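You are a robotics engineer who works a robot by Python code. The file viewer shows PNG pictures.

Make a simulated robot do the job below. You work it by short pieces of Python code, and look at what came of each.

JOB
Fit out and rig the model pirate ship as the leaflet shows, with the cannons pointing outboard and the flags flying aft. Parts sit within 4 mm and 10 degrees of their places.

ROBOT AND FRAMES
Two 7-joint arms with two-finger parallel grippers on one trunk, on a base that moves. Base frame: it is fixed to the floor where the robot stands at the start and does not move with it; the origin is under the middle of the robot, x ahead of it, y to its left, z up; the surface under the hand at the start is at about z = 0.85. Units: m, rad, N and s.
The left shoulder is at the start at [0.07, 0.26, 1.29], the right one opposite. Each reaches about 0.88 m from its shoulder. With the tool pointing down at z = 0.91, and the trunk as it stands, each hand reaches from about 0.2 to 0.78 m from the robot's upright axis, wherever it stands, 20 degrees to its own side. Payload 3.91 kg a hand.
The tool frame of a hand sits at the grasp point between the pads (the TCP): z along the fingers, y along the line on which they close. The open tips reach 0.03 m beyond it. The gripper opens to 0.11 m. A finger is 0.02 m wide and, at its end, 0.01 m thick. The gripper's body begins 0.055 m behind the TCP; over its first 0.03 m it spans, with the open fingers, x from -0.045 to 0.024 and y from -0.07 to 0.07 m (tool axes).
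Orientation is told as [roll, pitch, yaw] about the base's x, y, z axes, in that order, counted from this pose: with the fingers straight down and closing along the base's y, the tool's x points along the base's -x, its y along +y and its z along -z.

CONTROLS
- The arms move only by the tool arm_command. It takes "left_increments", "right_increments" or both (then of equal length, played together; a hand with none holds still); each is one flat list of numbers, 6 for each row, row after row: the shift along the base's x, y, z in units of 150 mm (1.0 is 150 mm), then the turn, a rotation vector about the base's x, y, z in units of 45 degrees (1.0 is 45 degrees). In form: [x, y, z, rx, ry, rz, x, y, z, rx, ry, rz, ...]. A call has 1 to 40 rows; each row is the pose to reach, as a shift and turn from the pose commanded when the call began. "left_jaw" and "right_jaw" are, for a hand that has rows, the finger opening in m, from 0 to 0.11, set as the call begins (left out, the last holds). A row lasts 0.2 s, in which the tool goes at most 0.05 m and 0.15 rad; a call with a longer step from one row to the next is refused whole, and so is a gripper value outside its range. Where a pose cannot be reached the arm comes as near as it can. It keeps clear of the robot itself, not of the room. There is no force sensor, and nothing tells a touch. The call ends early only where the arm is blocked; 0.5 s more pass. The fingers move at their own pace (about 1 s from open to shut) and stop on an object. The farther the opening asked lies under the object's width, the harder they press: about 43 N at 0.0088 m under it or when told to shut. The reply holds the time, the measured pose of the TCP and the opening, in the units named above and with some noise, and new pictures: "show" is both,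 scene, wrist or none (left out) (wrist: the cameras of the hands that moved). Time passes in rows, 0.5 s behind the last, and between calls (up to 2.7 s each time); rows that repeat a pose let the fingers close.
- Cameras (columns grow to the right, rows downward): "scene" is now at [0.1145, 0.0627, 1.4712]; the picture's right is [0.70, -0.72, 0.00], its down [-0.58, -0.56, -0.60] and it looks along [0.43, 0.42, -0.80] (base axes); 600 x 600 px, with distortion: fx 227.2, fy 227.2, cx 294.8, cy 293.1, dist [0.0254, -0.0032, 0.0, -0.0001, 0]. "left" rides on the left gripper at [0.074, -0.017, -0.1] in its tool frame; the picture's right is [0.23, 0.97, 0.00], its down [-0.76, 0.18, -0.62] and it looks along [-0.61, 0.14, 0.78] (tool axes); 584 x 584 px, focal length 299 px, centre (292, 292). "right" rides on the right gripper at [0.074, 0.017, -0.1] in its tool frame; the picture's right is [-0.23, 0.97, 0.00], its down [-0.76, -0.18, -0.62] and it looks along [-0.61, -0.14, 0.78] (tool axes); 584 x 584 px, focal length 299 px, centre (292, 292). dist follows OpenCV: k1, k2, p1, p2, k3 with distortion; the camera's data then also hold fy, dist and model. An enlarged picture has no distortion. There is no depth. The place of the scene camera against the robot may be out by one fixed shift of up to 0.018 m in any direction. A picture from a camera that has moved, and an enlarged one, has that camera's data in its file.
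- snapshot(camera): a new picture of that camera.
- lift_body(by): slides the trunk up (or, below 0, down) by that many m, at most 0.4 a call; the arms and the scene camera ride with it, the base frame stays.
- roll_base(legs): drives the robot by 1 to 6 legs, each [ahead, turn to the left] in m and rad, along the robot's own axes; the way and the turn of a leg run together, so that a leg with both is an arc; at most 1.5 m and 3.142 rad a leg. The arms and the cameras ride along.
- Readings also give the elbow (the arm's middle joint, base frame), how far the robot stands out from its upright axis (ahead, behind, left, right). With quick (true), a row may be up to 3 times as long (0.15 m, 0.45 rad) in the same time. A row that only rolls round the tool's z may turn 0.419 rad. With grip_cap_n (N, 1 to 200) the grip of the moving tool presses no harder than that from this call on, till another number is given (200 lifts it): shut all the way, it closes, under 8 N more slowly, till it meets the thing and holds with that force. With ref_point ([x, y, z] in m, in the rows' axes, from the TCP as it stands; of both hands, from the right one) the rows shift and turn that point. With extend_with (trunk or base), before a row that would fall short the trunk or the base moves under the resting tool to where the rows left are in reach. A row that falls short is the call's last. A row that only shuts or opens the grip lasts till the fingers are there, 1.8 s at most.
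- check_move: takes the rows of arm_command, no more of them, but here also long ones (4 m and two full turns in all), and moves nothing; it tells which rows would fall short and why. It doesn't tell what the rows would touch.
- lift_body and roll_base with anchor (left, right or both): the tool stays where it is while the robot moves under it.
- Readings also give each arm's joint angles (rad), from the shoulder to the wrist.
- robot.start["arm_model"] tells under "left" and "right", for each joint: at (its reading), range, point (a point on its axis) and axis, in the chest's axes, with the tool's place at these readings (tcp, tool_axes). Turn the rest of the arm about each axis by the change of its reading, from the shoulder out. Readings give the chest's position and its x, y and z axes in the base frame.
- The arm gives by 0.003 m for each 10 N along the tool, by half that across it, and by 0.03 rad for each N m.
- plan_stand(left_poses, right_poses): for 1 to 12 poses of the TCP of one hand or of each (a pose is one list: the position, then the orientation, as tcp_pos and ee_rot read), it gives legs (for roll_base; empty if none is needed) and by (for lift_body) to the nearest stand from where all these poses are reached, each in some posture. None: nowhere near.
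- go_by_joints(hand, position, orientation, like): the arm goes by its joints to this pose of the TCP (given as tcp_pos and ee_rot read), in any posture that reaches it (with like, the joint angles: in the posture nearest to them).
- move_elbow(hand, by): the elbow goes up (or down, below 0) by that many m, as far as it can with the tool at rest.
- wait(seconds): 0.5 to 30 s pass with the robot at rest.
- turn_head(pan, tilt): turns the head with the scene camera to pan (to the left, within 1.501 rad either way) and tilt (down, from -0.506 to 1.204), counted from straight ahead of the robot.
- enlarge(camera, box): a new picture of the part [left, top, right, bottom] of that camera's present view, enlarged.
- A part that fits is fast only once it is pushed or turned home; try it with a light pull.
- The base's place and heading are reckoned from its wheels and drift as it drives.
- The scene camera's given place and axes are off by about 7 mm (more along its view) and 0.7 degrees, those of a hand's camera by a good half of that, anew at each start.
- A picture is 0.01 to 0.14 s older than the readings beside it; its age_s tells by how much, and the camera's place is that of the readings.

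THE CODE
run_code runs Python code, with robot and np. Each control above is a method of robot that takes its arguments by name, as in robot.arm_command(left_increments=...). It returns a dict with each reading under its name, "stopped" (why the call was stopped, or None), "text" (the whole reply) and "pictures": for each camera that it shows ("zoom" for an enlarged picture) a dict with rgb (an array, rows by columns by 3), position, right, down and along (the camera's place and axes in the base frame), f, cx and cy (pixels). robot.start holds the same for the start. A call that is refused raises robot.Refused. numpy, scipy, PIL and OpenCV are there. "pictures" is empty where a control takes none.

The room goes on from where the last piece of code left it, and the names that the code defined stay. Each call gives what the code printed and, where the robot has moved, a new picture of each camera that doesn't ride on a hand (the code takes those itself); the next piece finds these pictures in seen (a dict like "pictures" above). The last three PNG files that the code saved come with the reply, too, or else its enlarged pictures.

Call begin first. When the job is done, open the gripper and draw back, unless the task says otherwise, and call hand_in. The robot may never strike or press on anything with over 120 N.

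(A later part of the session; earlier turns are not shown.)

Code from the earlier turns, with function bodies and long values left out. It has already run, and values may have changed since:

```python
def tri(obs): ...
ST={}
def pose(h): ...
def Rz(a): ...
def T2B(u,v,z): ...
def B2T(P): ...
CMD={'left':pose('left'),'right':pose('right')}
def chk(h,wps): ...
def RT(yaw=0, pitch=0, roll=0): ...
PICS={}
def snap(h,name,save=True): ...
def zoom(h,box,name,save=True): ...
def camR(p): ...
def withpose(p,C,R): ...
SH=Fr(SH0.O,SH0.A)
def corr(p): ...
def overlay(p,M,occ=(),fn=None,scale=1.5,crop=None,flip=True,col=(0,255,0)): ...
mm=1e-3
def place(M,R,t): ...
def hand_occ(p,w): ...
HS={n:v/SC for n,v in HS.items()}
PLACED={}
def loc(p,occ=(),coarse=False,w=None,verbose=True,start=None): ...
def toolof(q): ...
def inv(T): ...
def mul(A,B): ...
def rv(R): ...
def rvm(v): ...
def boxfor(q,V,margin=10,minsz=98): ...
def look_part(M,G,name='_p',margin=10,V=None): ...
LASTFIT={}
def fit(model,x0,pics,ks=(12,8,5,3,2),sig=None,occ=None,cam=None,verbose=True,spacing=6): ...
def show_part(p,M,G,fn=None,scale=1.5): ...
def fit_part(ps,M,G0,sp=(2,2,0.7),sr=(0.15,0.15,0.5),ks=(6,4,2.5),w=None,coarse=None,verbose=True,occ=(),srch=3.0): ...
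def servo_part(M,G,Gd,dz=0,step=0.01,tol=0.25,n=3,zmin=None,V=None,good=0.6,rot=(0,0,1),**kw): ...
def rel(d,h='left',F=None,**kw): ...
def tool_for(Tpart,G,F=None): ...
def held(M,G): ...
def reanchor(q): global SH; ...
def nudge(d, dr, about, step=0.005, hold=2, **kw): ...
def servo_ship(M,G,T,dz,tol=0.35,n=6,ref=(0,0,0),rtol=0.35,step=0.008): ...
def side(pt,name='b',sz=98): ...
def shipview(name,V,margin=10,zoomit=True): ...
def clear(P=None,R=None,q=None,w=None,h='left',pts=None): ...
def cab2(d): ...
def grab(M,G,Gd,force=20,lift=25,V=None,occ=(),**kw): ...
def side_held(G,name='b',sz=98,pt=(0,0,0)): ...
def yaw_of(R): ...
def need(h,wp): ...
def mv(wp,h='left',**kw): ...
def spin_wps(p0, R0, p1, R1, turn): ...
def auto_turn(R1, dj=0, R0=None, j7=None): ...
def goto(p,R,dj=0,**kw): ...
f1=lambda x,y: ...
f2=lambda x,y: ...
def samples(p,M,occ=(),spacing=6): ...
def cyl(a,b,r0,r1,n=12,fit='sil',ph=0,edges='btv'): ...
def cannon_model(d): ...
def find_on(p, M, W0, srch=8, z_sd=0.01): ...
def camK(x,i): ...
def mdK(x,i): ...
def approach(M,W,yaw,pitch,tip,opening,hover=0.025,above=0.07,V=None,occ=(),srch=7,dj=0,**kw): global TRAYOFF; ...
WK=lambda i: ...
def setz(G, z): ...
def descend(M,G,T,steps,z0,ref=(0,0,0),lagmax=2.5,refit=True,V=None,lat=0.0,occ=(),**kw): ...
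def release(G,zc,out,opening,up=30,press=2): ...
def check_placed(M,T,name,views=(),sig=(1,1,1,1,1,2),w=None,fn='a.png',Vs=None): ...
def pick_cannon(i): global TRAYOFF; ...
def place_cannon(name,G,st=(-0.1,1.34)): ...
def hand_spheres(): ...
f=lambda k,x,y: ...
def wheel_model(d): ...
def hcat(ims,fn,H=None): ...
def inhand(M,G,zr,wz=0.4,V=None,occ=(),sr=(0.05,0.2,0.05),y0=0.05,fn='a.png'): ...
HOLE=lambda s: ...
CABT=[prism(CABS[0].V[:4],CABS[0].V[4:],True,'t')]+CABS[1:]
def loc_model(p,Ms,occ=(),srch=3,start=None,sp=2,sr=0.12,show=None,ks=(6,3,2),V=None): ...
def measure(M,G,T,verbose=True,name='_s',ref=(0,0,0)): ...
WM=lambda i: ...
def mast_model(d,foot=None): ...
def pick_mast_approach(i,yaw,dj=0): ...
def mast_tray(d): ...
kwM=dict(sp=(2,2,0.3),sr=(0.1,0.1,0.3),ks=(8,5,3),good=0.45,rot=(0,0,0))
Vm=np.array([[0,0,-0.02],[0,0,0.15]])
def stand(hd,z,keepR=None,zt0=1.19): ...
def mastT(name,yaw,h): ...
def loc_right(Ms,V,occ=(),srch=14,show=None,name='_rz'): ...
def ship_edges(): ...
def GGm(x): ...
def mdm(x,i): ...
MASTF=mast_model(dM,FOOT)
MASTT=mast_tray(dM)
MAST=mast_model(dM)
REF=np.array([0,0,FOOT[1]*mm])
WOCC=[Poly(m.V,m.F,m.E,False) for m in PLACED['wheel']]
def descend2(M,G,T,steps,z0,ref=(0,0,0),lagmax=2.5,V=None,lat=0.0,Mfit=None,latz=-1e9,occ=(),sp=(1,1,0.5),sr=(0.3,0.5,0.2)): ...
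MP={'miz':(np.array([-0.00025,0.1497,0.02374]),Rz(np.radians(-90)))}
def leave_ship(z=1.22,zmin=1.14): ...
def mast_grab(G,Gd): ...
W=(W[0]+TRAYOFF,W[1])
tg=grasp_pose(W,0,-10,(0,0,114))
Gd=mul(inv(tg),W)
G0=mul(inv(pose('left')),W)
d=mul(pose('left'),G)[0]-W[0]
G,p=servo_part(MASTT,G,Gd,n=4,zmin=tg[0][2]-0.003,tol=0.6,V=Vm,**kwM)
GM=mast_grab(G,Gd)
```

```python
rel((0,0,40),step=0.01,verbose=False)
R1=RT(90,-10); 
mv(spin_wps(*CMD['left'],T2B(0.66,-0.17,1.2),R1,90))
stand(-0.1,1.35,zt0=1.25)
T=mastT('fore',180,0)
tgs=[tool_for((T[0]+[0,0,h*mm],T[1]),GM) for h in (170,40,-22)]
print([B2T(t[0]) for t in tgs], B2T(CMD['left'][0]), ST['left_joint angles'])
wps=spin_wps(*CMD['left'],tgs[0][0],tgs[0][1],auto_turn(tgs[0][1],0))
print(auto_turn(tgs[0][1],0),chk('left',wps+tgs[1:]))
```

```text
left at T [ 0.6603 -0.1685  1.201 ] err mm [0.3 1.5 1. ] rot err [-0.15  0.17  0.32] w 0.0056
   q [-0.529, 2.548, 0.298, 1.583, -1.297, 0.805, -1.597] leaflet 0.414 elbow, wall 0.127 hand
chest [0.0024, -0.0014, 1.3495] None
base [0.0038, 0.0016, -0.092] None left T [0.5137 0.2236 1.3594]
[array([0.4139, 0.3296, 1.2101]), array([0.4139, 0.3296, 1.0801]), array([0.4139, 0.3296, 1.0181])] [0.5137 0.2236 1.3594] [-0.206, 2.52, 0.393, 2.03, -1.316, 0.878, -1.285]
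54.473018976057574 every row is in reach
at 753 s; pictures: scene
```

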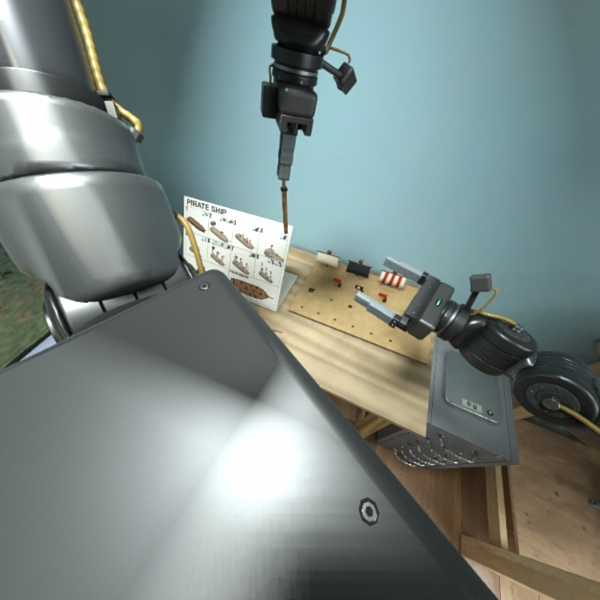

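```python
goto(*tgs[0],verbose=False); mv([tgs[1]],hold=2)
p=snap('left','b'); q=loc(p,held(MASTF,GM),coarse=True); reanchor(q)
G2=GM
for i in range(3):
    pp=look_part(MASTF,G2,V=Vm); G2=fit_part(pp,MASTF,G2,sp=(1,1,0.3),sr=(0.3,0.5,0.3),ks=(8,5,3),srch=2); print(G2[0]*1e3, rv(Gd[1].T@G2[1]))
show_part(pp,MASTF,G2,'a.png')
e,er,q=measure(MASTF,G2,T,ref=REF)
```

```text
left at T [0.413  0.3295 1.0813] err mm [-0.9 -0.1  1.2] rot err [ 0.09 -0.3  -0.25] w 0.0056
   q [-0.045, 1.843, -0.281, 2.44, -1.204, 0.096, -0.311] leaflet 0.126 hand, wall 0.313 hand
coarse 118 / 118
loc n 273 / 274 med 0.055 d mm [-1.58 -0.74  0.02] d deg [-0.09  0.03 -0.1 ] sd [0.12 0.07 0.06]
ship moved by [ 1.  1. -0.] 0.1
fit [-0.07 -0.05  0.19 -0.04 -0.12 -0.53] sd [0.09 0.03 0.19 0.03 0.06 0.18] n 154 med px 0.17 good 0.94
[ 20.6648   0.0637 141.2706] [ 0.0358 -0.193   0.2331]
fit [ 0.    0.02  0.06  0.01 -0.02 -0.17] sd [0.09 0.03 0.19 0.03 0.06 0.18] n 155 med px 0.21 good 0.97
[ 20.6528   0.0798 141.2107] [ 0.045  -0.2144  0.0624]
fit [-0.02 -0.01  0.03  0.   -0.   -0.04] sd [0.09 0.03 0.2  0.03 0.06 0.18] n 155 med px 0.22 good 0.97
[ 20.6697   0.0648 141.1755] [ 0.0485 -0.218   0.0177]
  pos err [ 0.46 -0.43 41.17] rot [ 0.01 -0.2  -1.02] n 276 sd [0.12 0.07 0.06] d [ 0. -0. -0.] w 0.0056
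at 759 s; pictures: scene, b.png, a.png
```

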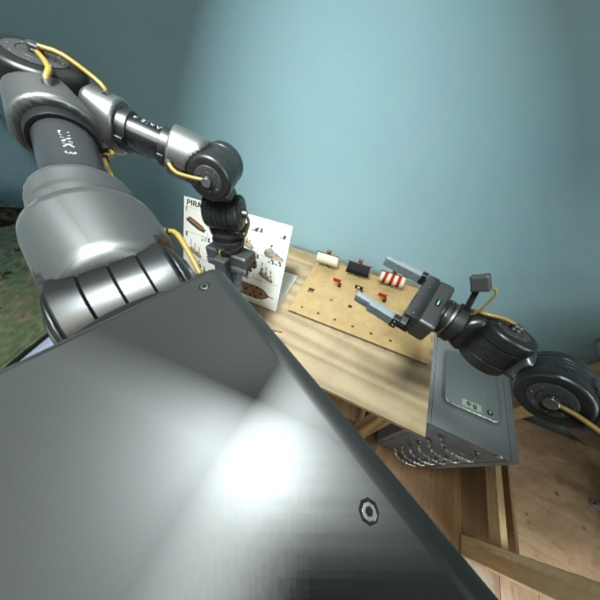

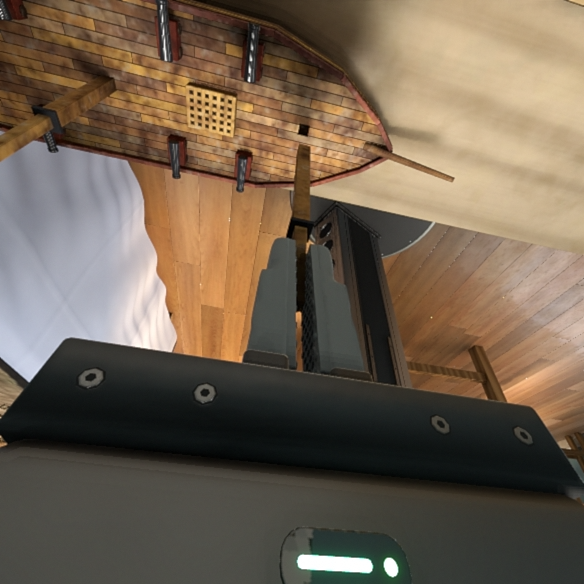

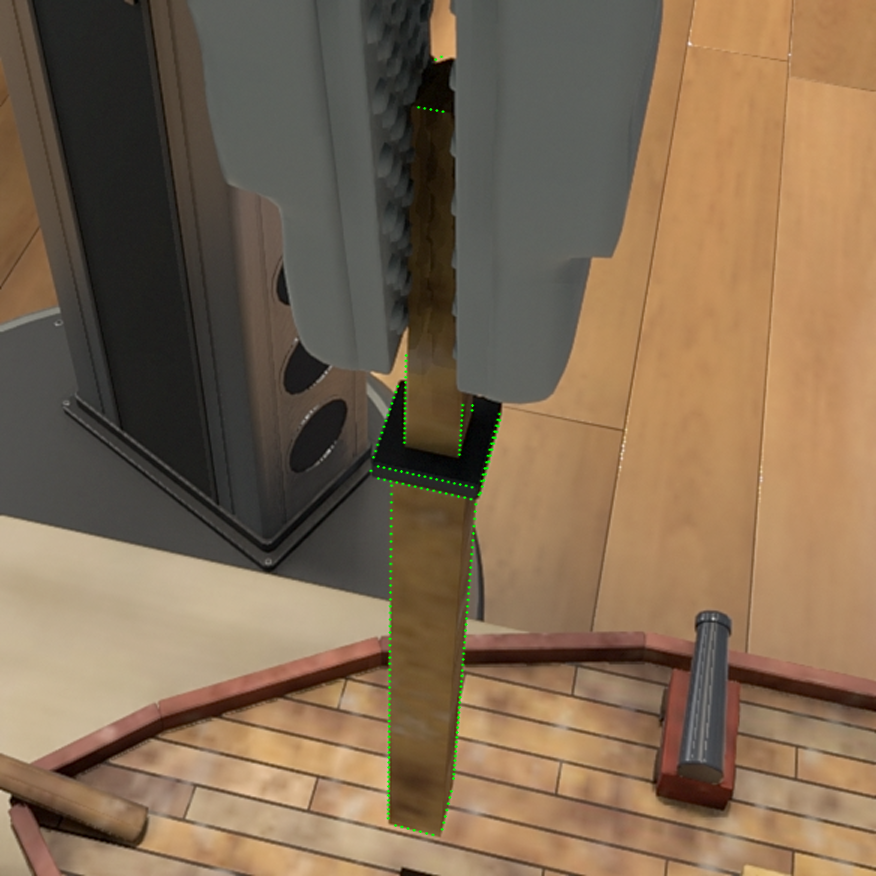

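```python
GM=G2
nudge([-0.4,0.4,-28],[0,0,1.0],GM[0],step=0.008)
e,er,q=servo_ship(MASTF,GM,T,4,tol=0.4,n=4,ref=REF,rtol=0.5)
GM,zc,out=descend2(MASTF,GM,T,[2,1.5,1.5,1.5,2,2],e[2]+4,ref=REF,V=Vm,Mfit=MAST,lat=0.7,latz=-1.5,lagmax=2.0)
zoom('left',boxfor(out[2],[HS['fore'],HS['fore']+[0,0,0.03]],30),'a'); print(ST['left_joint angles'])
```

```text
pos err [0.08 0.75 7.25] rot [ 0.07  0.04 -0.02] n 251 sd [0.1  0.07 0.05] d [ 1.2 -0.2  0.7] w 0.0056
  pos err [ 0.67 -1.01  0.05] rot [ 0.01  0.04 -0.04] n 236 sd [0.09 0.07 0.05] d [-0.4  0.4  0.6] w 0.0056
  pos err [-0.59 -0.17  0.77] rot [ 0.11 -0.03 -0.05] n 240 sd [0.09 0.07 0.05] d [ 0.7  0.7 -0.4] w 0.0056
  pos err [-0.24  0.02 -0.13] rot [ 0.07  0.02 -0.05] n 239 sd [0.09 0.07 0.05] d [ 0.2 -0.3  0.2] w 0.0056
  cmd z 1.9 pos [-0.01  0.18  2.65] rot [ 0.1  0.  -0. ] lag 0.78 n 237 slip [-0.   0.  -0.1 -0.   0.   0.1] 0.98
  cmd z 0.4 pos [ 0.7  -0.58  0.42] rot [ 0.1 -0.  -0. ] lag 0.05 n 236 slip [-0.   0.  -0.  -0.   0.   0.1] 0.98
  cmd z -1.1 pos [-0.14 -0.58 -0.66] rot [ 0.1 -0.  -0. ] lag 0.47 n 235 slip [-0.  -0.  -0.  -0.   0.   0.1] 0.98
  cmd z -2.6 pos [-0.09  0.22 -3.02] rot [ 0.1 -0.  -0.1] lag -0.39 n 239 slip [-0.  -0.   0.  -0.   0.   0.1] 0.97
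  cmd z -4.6 pos [-0.09 -0.17 -4.23] rot [ 0.1 -0.2 -0. ] lag 0.39 n 233 slip [-0.  -0.  -0.  -0.   0.   0.1] 0.96
  cmd z -6.6 pos [-0.08  0.26 -6.7 ] rot [-0.  -0.1 -0.1] lag -0.08 n 235 slip [-0.  -0.  -0.  -0.   0.   0.1] 0.96
[-0.264, 1.752, -0.199, 2.374, -1.171, -0.042, -0.347]
at 766 s; pictures: scene, a.png
```

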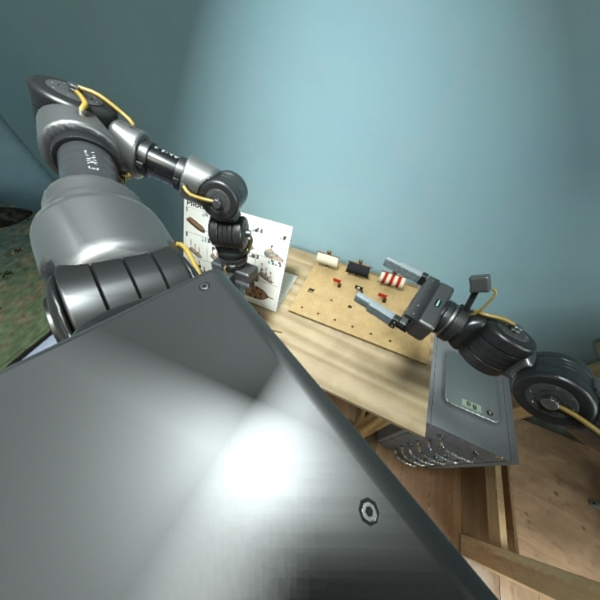

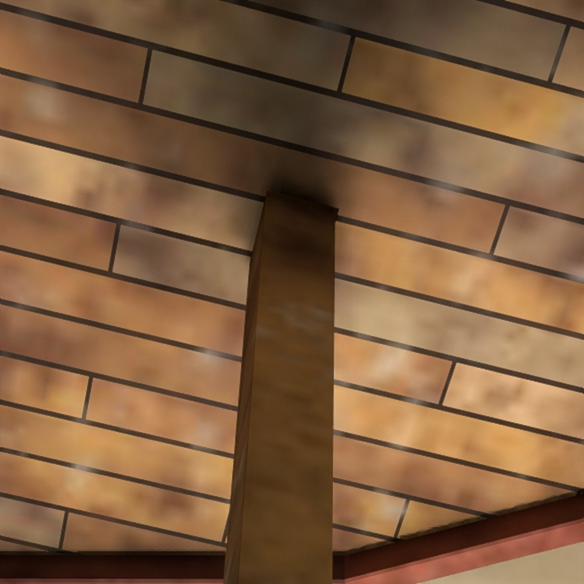

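```python
GM,zc,out=descend2(MASTF,GM,T,[3,3,3,2,2,2,2,2],zc,ref=REF,V=Vm,Mfit=MAST,lagmax=3.0)
Pm=mul(toolof(out[2]),GM); print(Pm[0]*1e3,rv(Pm[1]))
if out[0][2]<-18.3:
    release(GM,zc,out,0.03,up=60,press=0)
    MP['fore']=(np.array([0,-0.160,-0.0081]),Rz(np.radians(-90))); PLACED['fore']=place(MAST,MP['fore'][1],MP['fore'][0])
p=snap('left','a'); r=side(np.array([0,-0.05,0.09]),'b',sz=300)
```

```text
cmd z -9.6 pos [-0.08  0.3  -9.44] rot [ 0.  -0.4 -0. ] lag 0.18 n 231 slip [-0.1  0.   0.  -0.   0.   0.1] 0.95
  cmd z -12.6 pos [ -0.24   0.35 -12.85] rot [ 0.1 -0.4 -0. ] lag -0.23 n 225 slip [-0.3  0.1  0.1  0.   0.1  0. ] 0.95
  cmd z -15.6 pos [ -0.55   0.4  -15.85] rot [ 0.  -0.4 -0. ] lag -0.22 n 224 slip [-0.6  0.2  0.1  0.1  0.2  0. ] 0.94
  cmd z -17.6 pos [ -0.67   0.41 -17.97] rot [ 0.1 -0.3 -0. ] lag -0.34 n 225 slip [-0.7  0.1  0.1  0.1  0.2  0.1] 0.90
  cmd z -19.6 pos [ -0.67   0.24 -18.97] rot [ 0.2 -0.  -0.1] lag 0.66 n 219 slip [-0.7  0.   0.  -0.   0.3  0.1] 0.91
  cmd z -21.6 pos [ -0.67   0.23 -19.01] rot [ 0.2 -0.3 -0.1] lag 2.62 n 222 slip [-0.7  0.   0.1 -0.   0.3  0.1] 0.91
  cmd z -23.6 pos [ -0.69   0.07 -19.06] rot [ 0.3 -0.4 -0.1] lag 4.57 n 226 slip [-0.7 -0.1  0.1 -0.1  0.2  0.1] 0.92
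  blocked
[  -0.7305 -160.008    -8.1068] [ -0.597   -0.4629 179.8967]
at 778 s; pictures: scene, a.png, b.png
```

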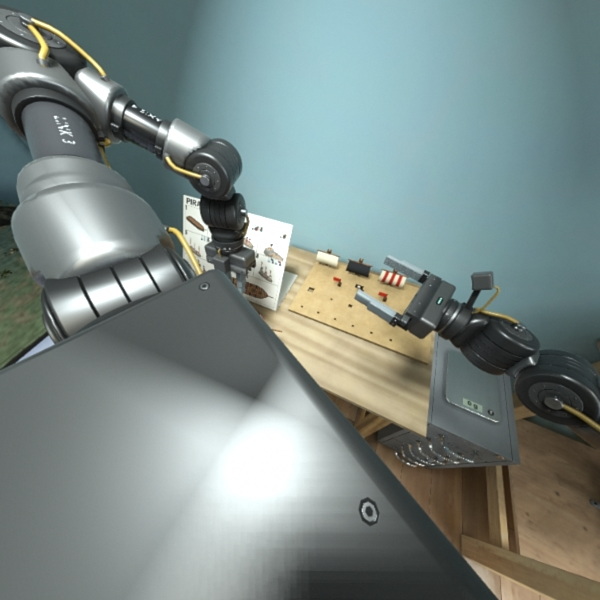

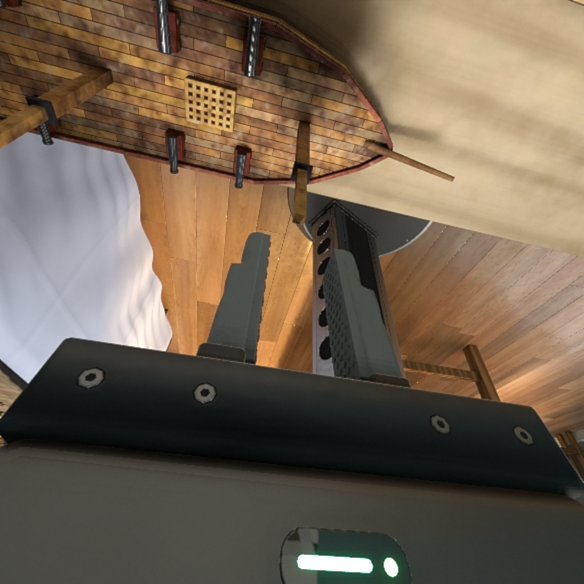

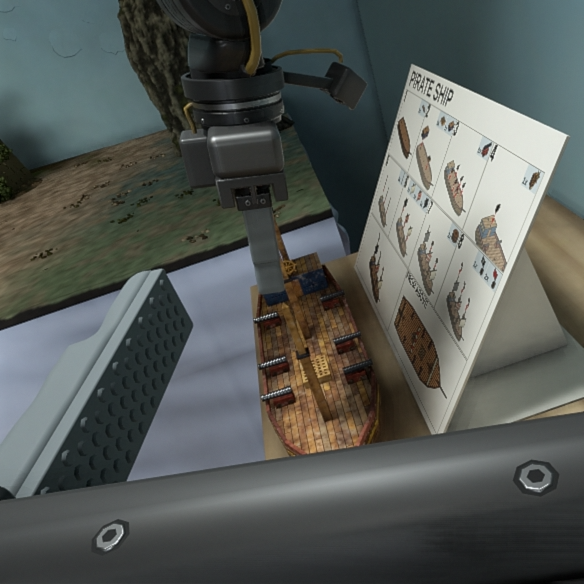

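```python
MV={}
def mastview(n,tag):
    V=np.array([MP[n][0]+[0,0,0.008],MP[n][0]+[0,0,0.15]]); MV.setdefault(n,[]).append(shipview(n+tag,V))
mastview('fore','a')
goto(SH.w([0,-0.16,0.23]),SH.rot(180,-10),verbose=False)
goto(SH.w([0,0.0,0.22]),SH.rot(180,-10),hold=2); mastview('main','a')
goto(SH.w([0,0.0,0.25]),SH.rot(180,-10),verbose=False)
goto(SH.w([0,0.15,0.25]),SH.rot(180,-10),hold=2); mastview('miz','a')
for hdg in ['miz','main','fore']:
    tp=MP[hdg][0]+[0,0,0.22]
    print(hdg, chk('left',spin_wps(*CMD['left'],SH.w(tp),SH.rot(90,-10),-90)+[(SH.w(tp-[0,0,0.09]),SH.rot(90,-10))]))
```

```text
forea n 250 sd [0.13 0.08 0.06]
left at T [0.4073 0.489  1.1048] err mm [-1.8 -1.3 -1.4] rot err [-0.11 -0.09 -0.09] w 0.0294
   q [0.354, 2.147, -1.04, 2.112, -0.927, 0.29, -0.932] leaflet 0.139 hand, wall 0.319 hand
maina n 309 sd [0.16 0.08 0.06]
left at T [0.4066 0.6389 1.1347] err mm [-0.3 -1.4 -1.5] rot err [-0.06 -0.09 -0.1 ] w 0.0294
   q [0.316, 2.171, -1.251, 1.62, -0.876, 0.571, -1.393] leaflet 0.154 hand, wall 0.319 hand
miza n 211 sd [0.21 0.09 0.12]
miz every row is in reach
main every row is in reach
fore left hand would fall short: row 11, 12, 13 (row 11: joint 2, 4 at its end (1 is at the shoulder); short by 0.01 m and 0.052 rad; another posture of the arm reaches the last pose; with extend_with the robot looks for a place from which the rows are in reach)
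at 783 s; pictures: scene, 1450_zoom.png, 1456_zoom.png, 1462_zoom.png
```

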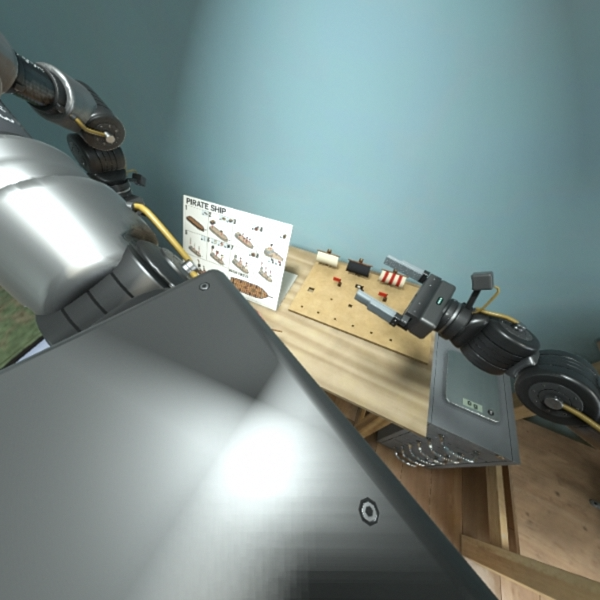

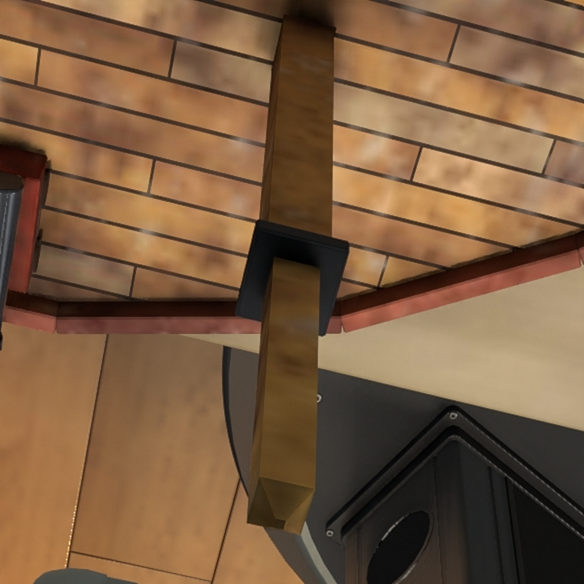

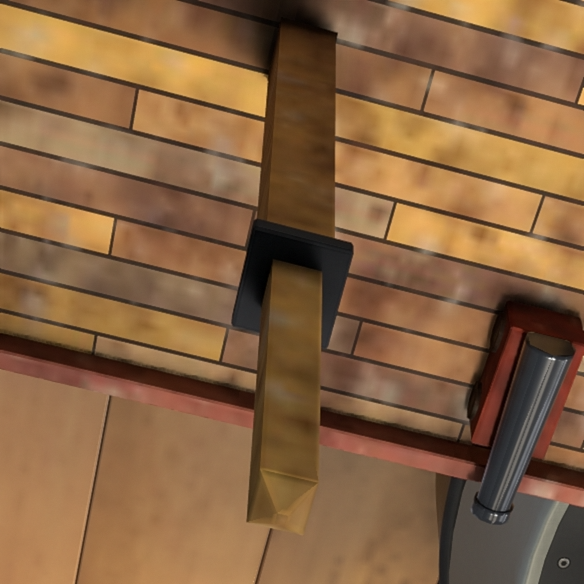

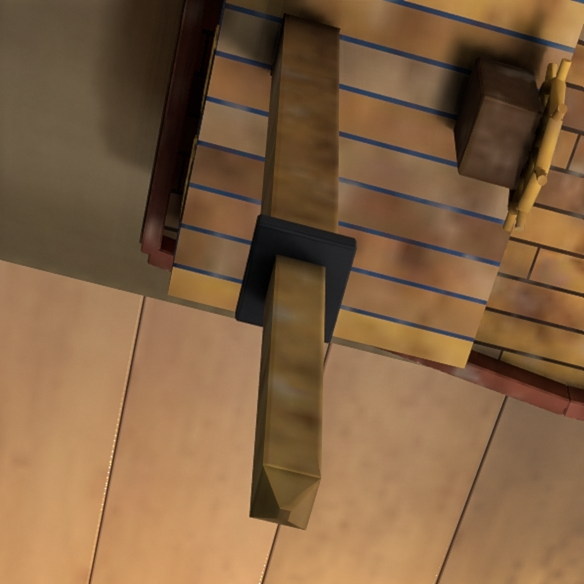

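```python
mv(spin_wps(*CMD['left'],SH.w([0,0.15,0.235]),SH.rot(90,-10),-90),hold=2)
p=snap('left','a'); PICS['miz90']=p
CABM=CABT[:2]+WOCC
q=loc(p); 
ML=lambda n:place(MAST,MP[n][1],MP[n][0])
V=np.array([MP['miz'][0]+[0,0,0.008],MP['miz'][0]+[0,0,0.15]])
q2=loc_model(p,CABM,ML('miz'),show='b.png'); print(q2['n'],(q2['position']-q2['q0']['position'])*1e3, LASTFIT['sd'])
z=zoom('left',boxfor(q2,V,10),'mizbz',save=False); MV['miz'].append(withpose(z,q2['position'],camR(q2)))
goto(SH.w([0,0.0,0.235]),SH.rot(90,-10),verbose=False)
goto(SH.w([0,0.0,0.205]),SH.rot(90,-10),hold=2); mastview('main','b'); snap('left','c');
```

```text
left at T [0.4072 0.6386 1.1204] err mm [ 0.3 -1.6 -0.8] rot err [-0.32  0.05  0.05] w 0.0294
   q [0.183, 2.267, -1.381, 1.845, -0.436, 0.276, -2.738] leaflet 0.170 finger, wall 0.380 hand
loc n 42 / 42 med 0.067 d mm [1.1  0.4  0.01] d deg [-0.   -0.    0.01] sd [0.83 0.88 0.22]
226 [ 0.5719 -0.0433 -0.5998] [0.5133 0.3968 0.1861 0.0818 0.0963 0.0306]
left at T [0.4076 0.4884 1.0901] err mm [-1.5 -1.9 -1.1] rot err [-0.2   0.05  0.05] w 0.0294
   q [0.073, 2.243, -1.059, 2.281, -0.585, -0.073, -2.361] leaflet 0.157 finger, wall 0.377 j5
mainb n 187 sd [0.23 0.15 0.1 ]
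at 789 s; pictures: scene, a.png, b.png, c.png
```

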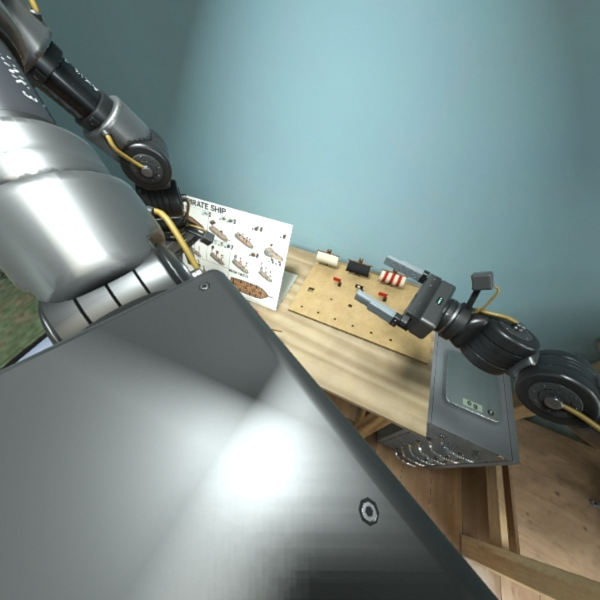

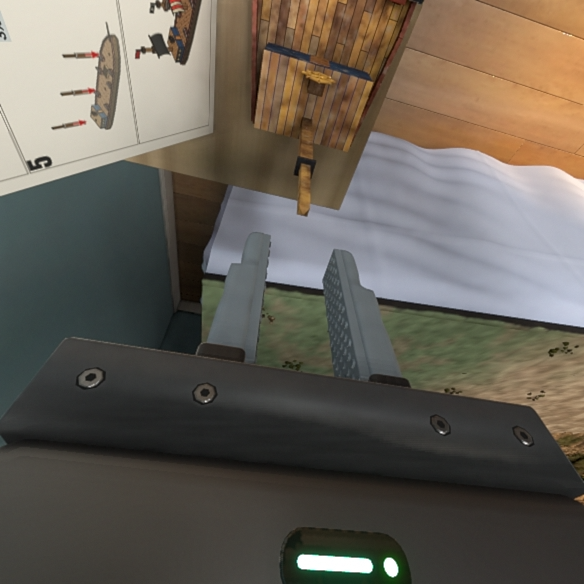

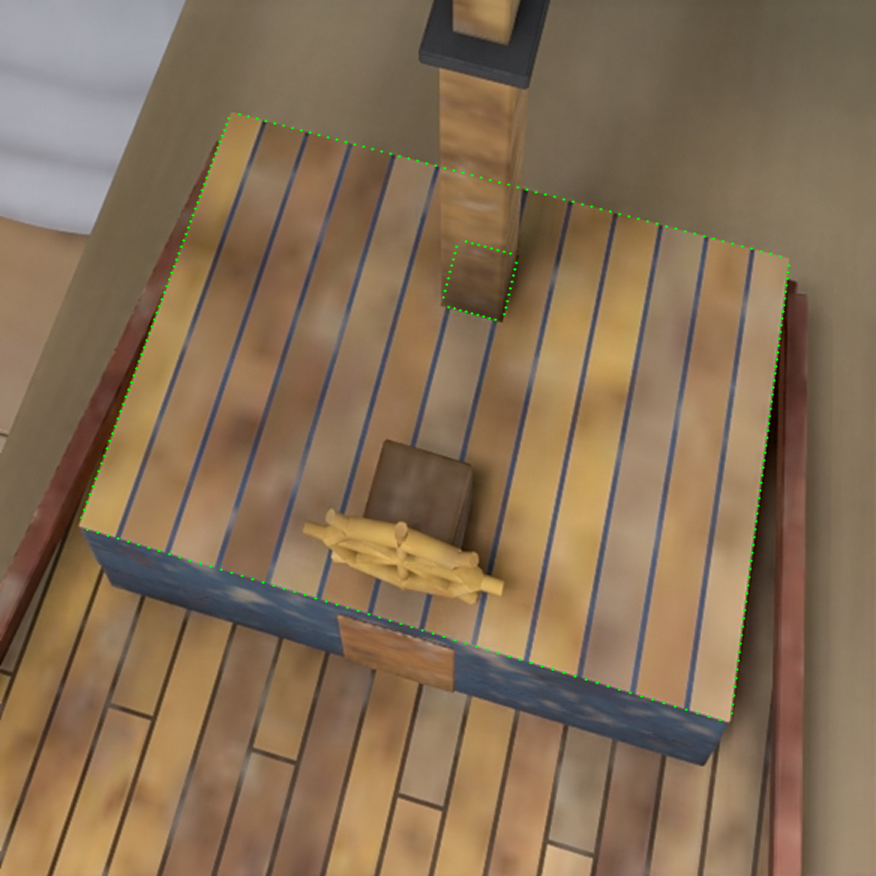

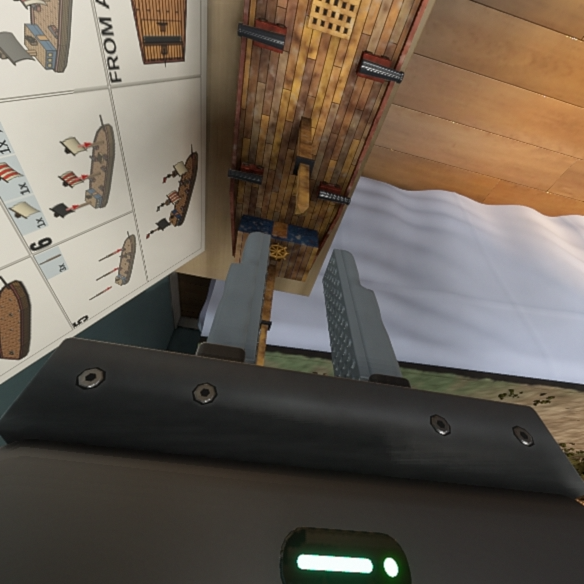

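```python
def fit_mast(n,Z,fn=None,M=None):
    T0=MP[n]; M=M or MAST
    md=lambda x,i:place(M,rvm(x[3:6])@T0[1],T0[0]+np.array(x[:3])*mm)
    x=fit(md,[0]*6,Z,ks=(12,8,5,3,2),sig=(0.3,0.3,0.3,1,1,1),occ=lambda x,i:hand_occ(Z[i],0.0294))
    Tm=(T0[0]+x[:3]*mm,rvm(x[3:6])@T0[1]); print(n,'tip',np.round((Tm[0]+Tm[1]@[0,0,0.1483])*1e3,2))
    return Tm,[overlay(z,md(x,0),hand_occ(z,0.0294),scale=1) for z in Z]
MF={};ims=[]
for n in ['miz','main','fore']:
    MF[n],im=fit_mast(n,MV[n]); ims+=im
hcat(ims[:3],'a.png',600); hcat(ims[3:],'b.png',600)
leave_ship()
stand(-0.72,1.24,zt0=1.23); print(ST['left_joint angles'])
SV={'white':0.1815,'black':0.057,'striped':-0.0695}
for n in SV:
    tp=T2B(0.78,SV[n],1.03); 
    for a in (auto_turn(RT(0,-10)),auto_turn(RT(0,-10))+360):
        print(n,a,chk('left',spin_wps(*CMD['left'],tp,RT(0,-10),a)+[(T2B(0.797,SV[n],0.955),RT(0,-10))]))
```

```text
fit [-0.03 -0.23 -0.49  0.06  0.02  0.18] sd [0.03 0.02 0.04 0.01 0.01 0.1 ] n 592 med px 0.49 good 0.72
miz tip [ -0.22 149.33 171.55]
fit [-0.11  0.16 -0.09  0.07  0.04  0.33] sd [0.02 0.02 0.03 0.01 0.01 0.09] n 610 med px 0.41 good 0.86
main tip [ -0.01  -0.03 140.11]
fit [ 0.14  0.22 -0.18  0.05 -0.08  0.17] sd [0.08 0.02 0.23 0.02 0.06 0.13] n 312 med px 0.39 good 0.84
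fore tip [  -0.07 -159.9   140.02]
base [0.0062, 0.0015, -0.723] None left T [ 0.5468 -0.1259  1.3348]
chest [0.0013, -0.0005, 1.2405] None
[-0.204, 2.503, 0.405, 2.133, -1.253, 0.744, -1.758]
white -54.389873156702265 every row is in reach
white 305.61012684329773 left hand would fall short: row 22, 23, 24, 25, 26, 27, 28, 29, 30, 31, 32, 33, 34, 35, 36, 37, 38 (row 22: joint 2, 7 at its end (1 is at the shoulder); short by 0.006 m and 2.234 rad; another posture of the arm reaches the last pose; with extend_with the robot looks for a place from which the rows are in reach)
black -54.389873156702265 every row is in reach
black 305.61012684329773 left hand would fall short: row 22, 23, 24, 25, 26, 27, 28, 29, 30, 31, 32, 33, 34, 35, 36, 37, 38 (row 22: joint 2, 7 at its end (1 is at the shoulder); short by 0.005 m and 2.077 rad; another posture of the arm reaches the last pose; with extend_with the robot looks for a place from which the rows are in reach)
striped -54.389873156702265 every row is in reach
striped 305.61012684329773 left hand would fall short: row 22, 23, 24, 25, 26, 27, 28, 29, 30, 31, 32, 33, 34, 35 (row 22: joint 2, 7 at its end (1 is at the shoulder); short by 0.003 m and 1.955 rad; another posture of the arm reaches the last pose; with extend_with the robot looks for a place from which the rows are in reach)
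at 798 s; pictures: scene, a.png, b.png
```

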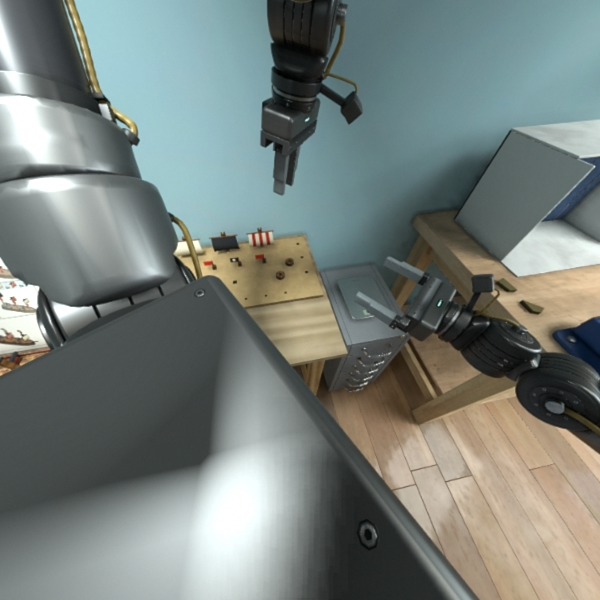

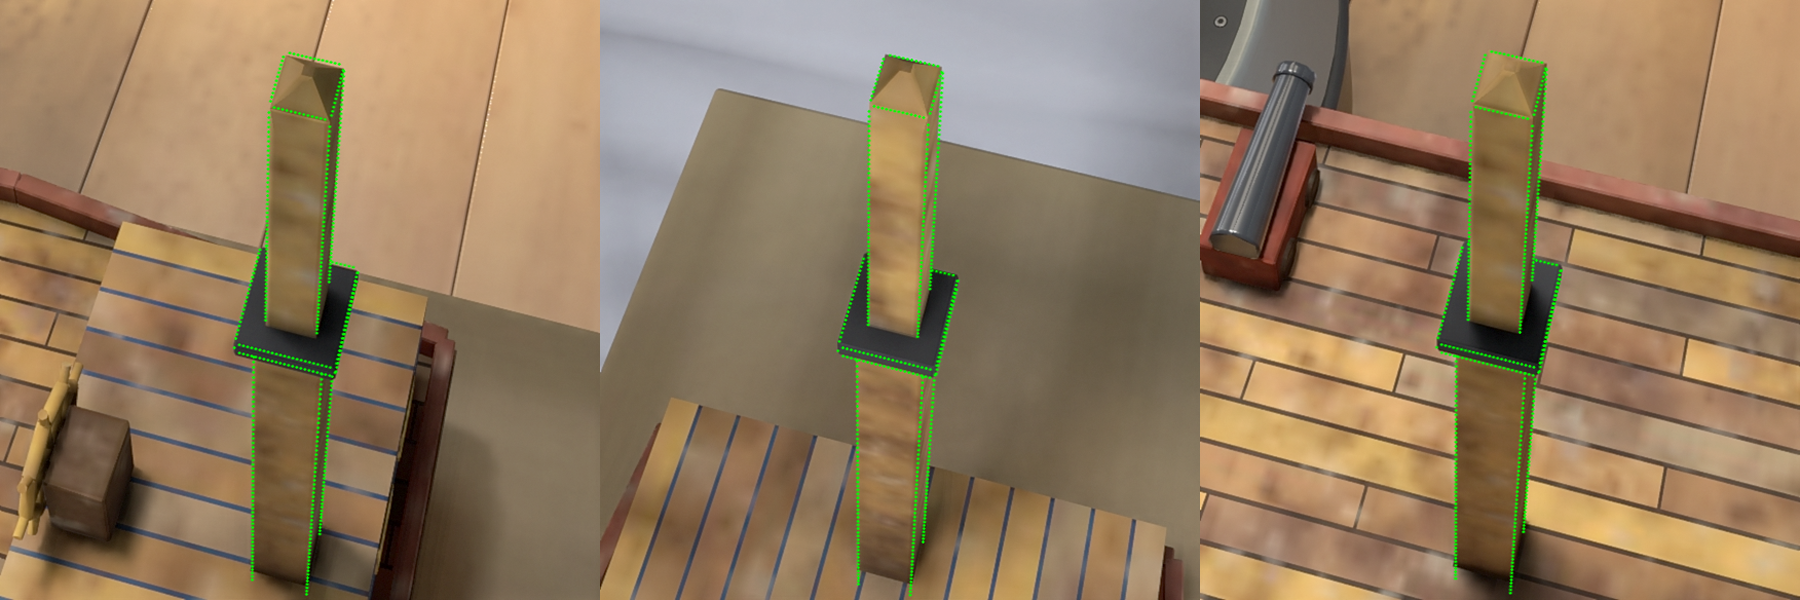

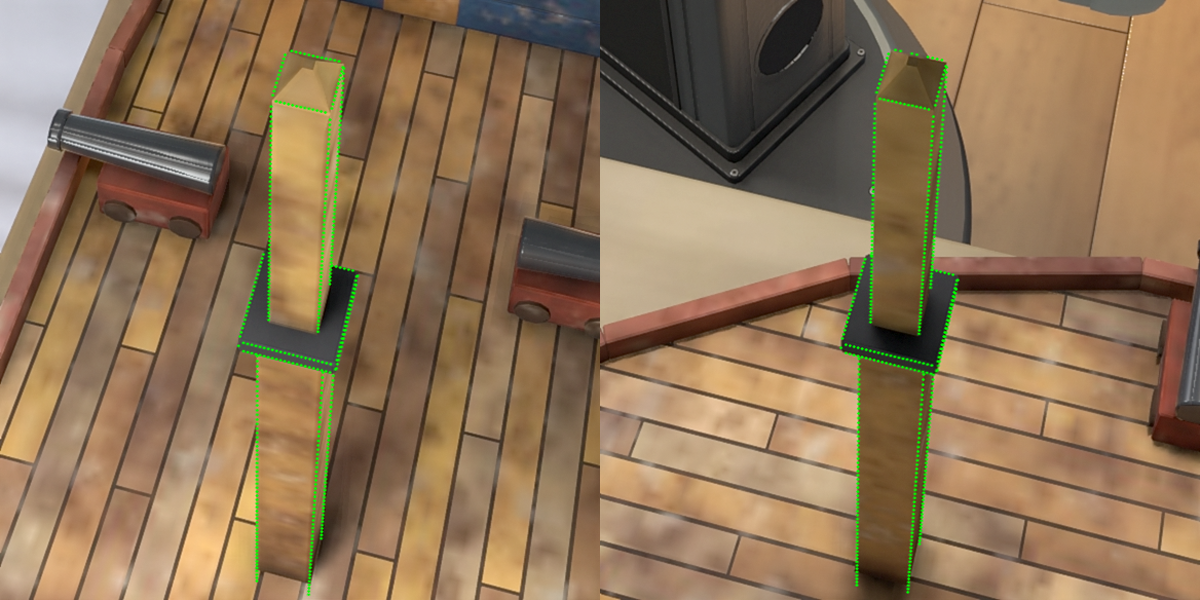

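```python
SP=lambda n:T2B(0.799,SV[n],0.935)
def sview(tag,pt,tp,o,rad=0.028,save=False):
    goto(T2B(*tp),RT(*o),hold=2)
    p=corr(snap('left','_s',save=False))
    V=[pt+np.array(d)*rad for d in [(1,0,0),(-1,0,0),(0,1,0),(0,-1,0),(0,0,0.6),(0,0,-1.2)]]
    z=corr(zoom('left',boxfor(p,V,2),tag,save=False)); PICS[tag]=z; return z
Z=[]
Z.append(sview('sb0',SP('black'),(0.77,0.057,1.03),(15,-10)))
Z.append(sview('sb1',SP('black'),(0.75,-0.02,1.0),(55,-10)))
hcat([overlay(z,None,scale=1) for z in Z],'a.png',900)
```

```text
left at T [0.7696 0.0579 1.0284] err mm [-0.4  0.9 -1.6] rot err [-0.11  0.18  0.34] w 0.0294
   q [-0.291, 2.292, -0.702, 1.803, -0.447, 0.307, -3.007] leaflet 0.181 hand, wall 0.047 hand
left at T [ 0.7516 -0.0196  0.999 ] err mm [ 1.6  0.4 -1. ] rot err [0.29 0.07 0.33] w 0.0294
   q [-0.578, 2.295, -0.297, 1.754, -0.668, 0.337, -2.176] leaflet 0.269 hand, wall 0.050 hand
at 803 s; pictures: scene, a.png
```

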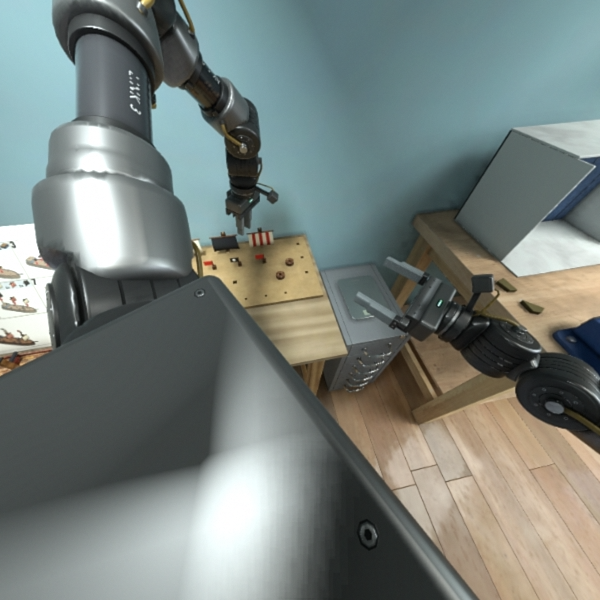

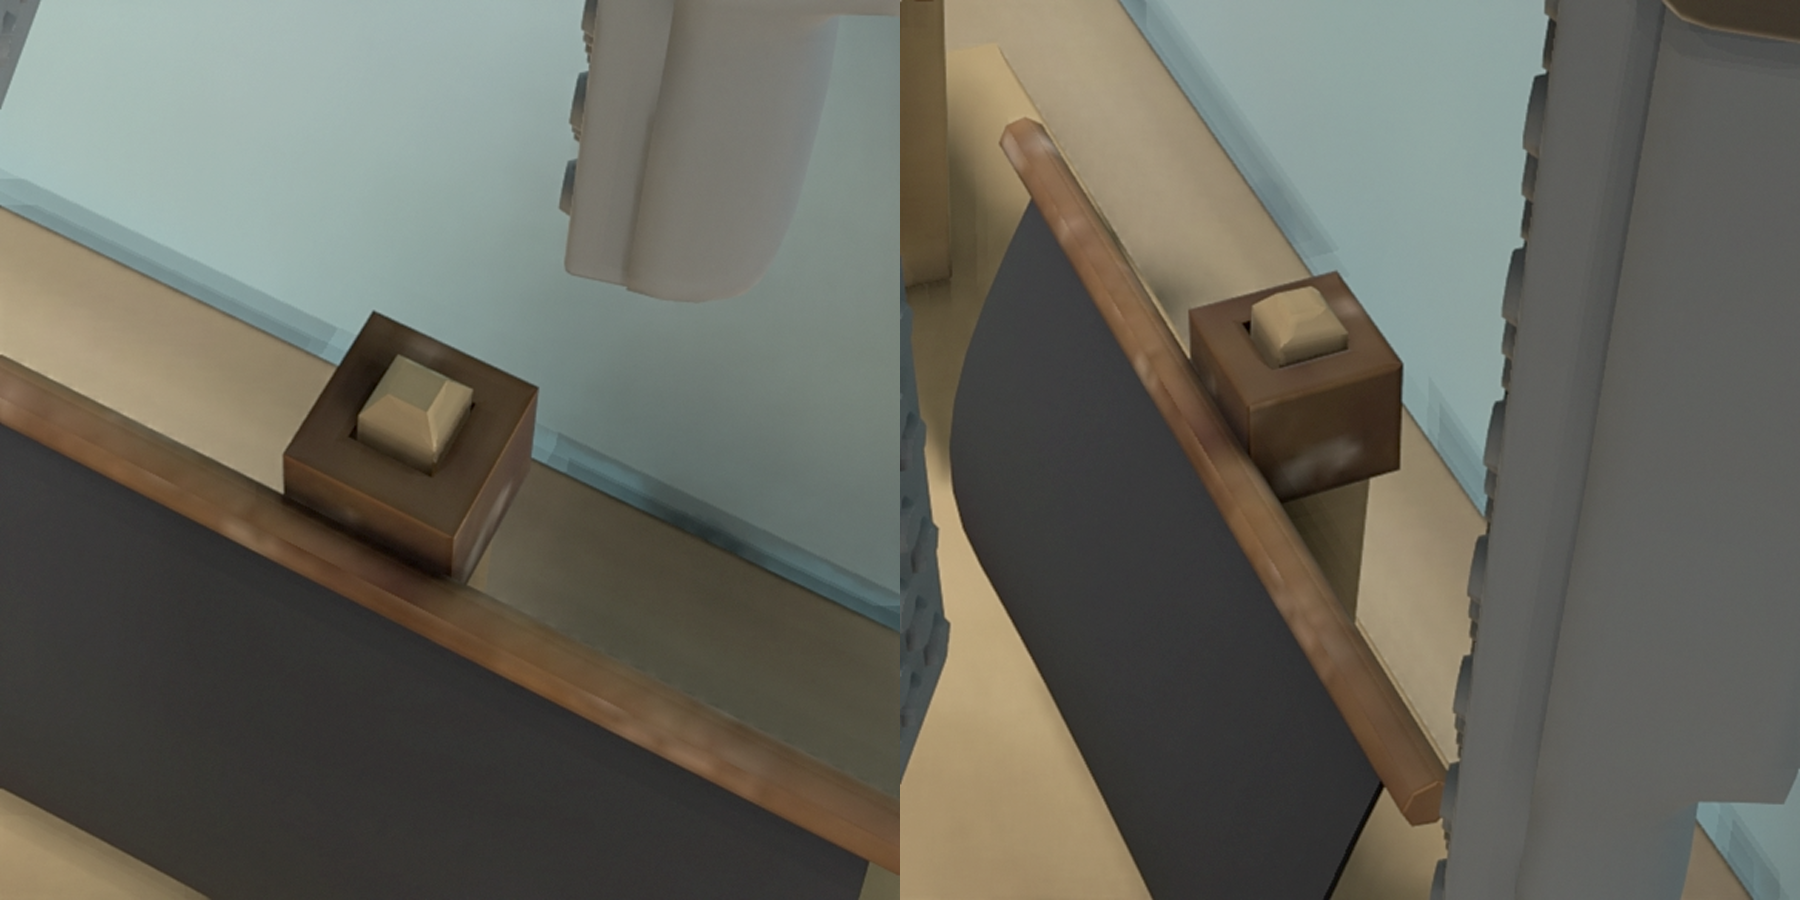

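```python
Z.append(sview('sb2',SP('black'),(0.73,0.06,1.0),(25,-35),rad=0.05))
Z.append(sview('sb3',SP('black'),(0.765,-0.01,1.04),(75,-5),rad=0.05))
hcat([overlay(z,None,scale=1,flip=False) for z in Z[2:]],'a.png',900)
```

```text
left at T [0.7305 0.0582 0.9989] err mm [ 0.5 -1.8 -1.1] rot err [-0.09  0.2   0.21] w 0.0294
   q [-0.506, 2.318, -0.49, 2.162, -0.709, -0.412, -2.475] leaflet 0.181 hand, wall 0.089 finger
left at T [ 0.7652 -0.0104  1.039 ] err mm [ 0.2 -0.4 -1. ] rot err [-0.11  0.09  0.12] w 0.0294
   q [-0.442, 2.234, -0.3, 1.646, -0.789, 0.501, -1.99] leaflet 0.268 hand, wall 0.026 hand
at 807 s; pictures: scene, a.png
```

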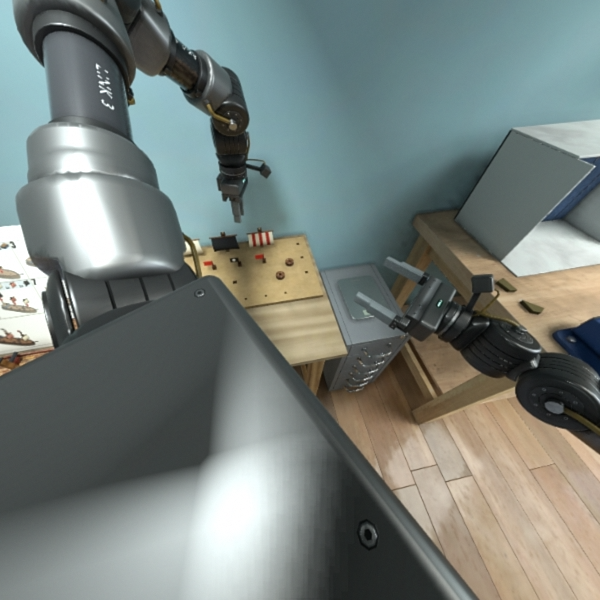

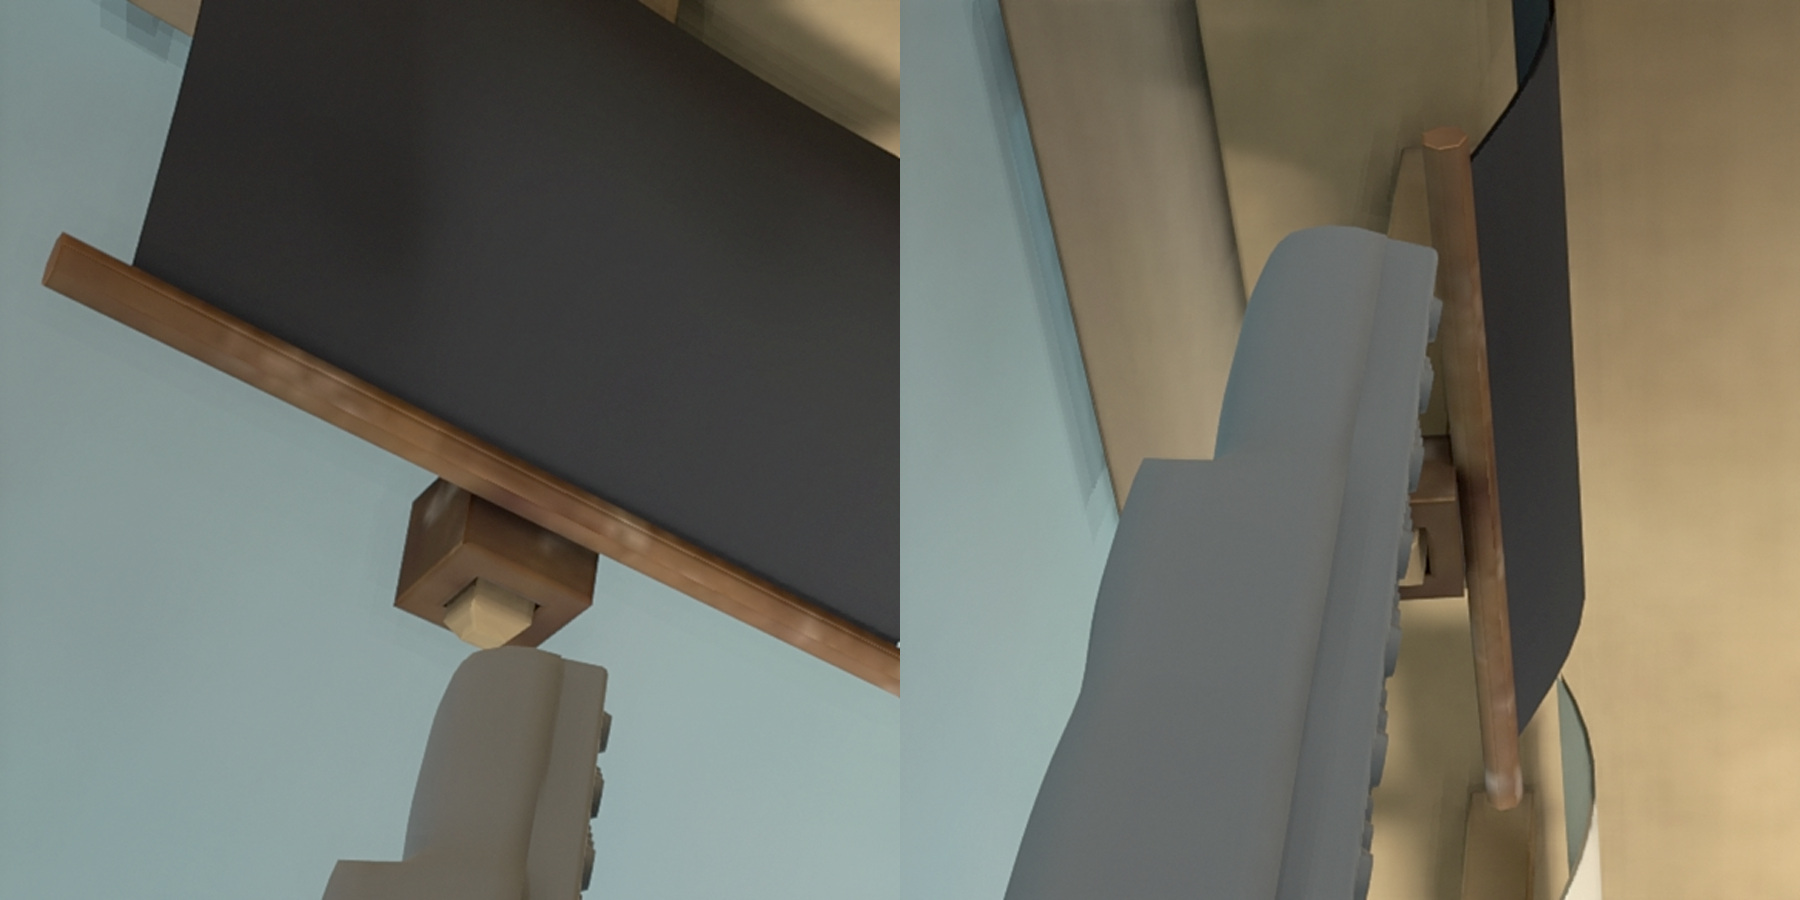

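```python
k=584/900
f_=lambda i,x,y:(Z[i],583-x*k,583-y*k) if i<2 else (Z[i],x*k,y*k)
pts={'BL':[f_(0,374,312),f_(1,437,271)],'BR':[f_(0,538,387),f_(1,502,365),f_(2,395,605)],'FR':[f_(0,453,537),f_(1,350,406),f_(2,464,541),f_(3,558,497)],'FL':[f_(0,284,457),f_(1,289,310),f_(2,592,601),f_(3,564,596)],
 'BRb':[f_(1,499,469),f_(2,413,502)],'Y-':[f_(1,522,802),f_(2,53,260),f_(3,545,138)],'Y+':[f_(1,122,135),f_(3,603,795)]}
for n,o in pts.items():
    X,e=tri(o); print(n,np.round(B2T(X)*1e3,1),e)
```

```text
BL [800.5  65.3 942.8] [[-0.8, 2.1], [1.5, -1.3]]
BR [801.3  53.1 941.2] [[8.4, 2.7], [1.3, -2.4], [-6.7, -0.2]]
FR [787.8  53.3 939.9] [[9.6, 5.0], [0.1, -3.4], [-6.4, 1.4], [1.8, -1.8]]
FL [787.9  67.2 939.9] [[9.6, 7.9], [-0.6, -3.4], [-5.6, 1.7], [3.4, -3.6]]
BRb [803.   54.4 928.6] [[0.0, -0.6], [0.1, 0.5]]
Y- [786.7  14.3 932.4] [[-3.7, -1.0], [1.3, 0.8], [2.3, 0.5]]
Y+ [786.8 108.9 932.3] [[-1.3, -1.0], [0.8, 1.0]]
at 807 s; pictures: none, as the robot has not moved
```

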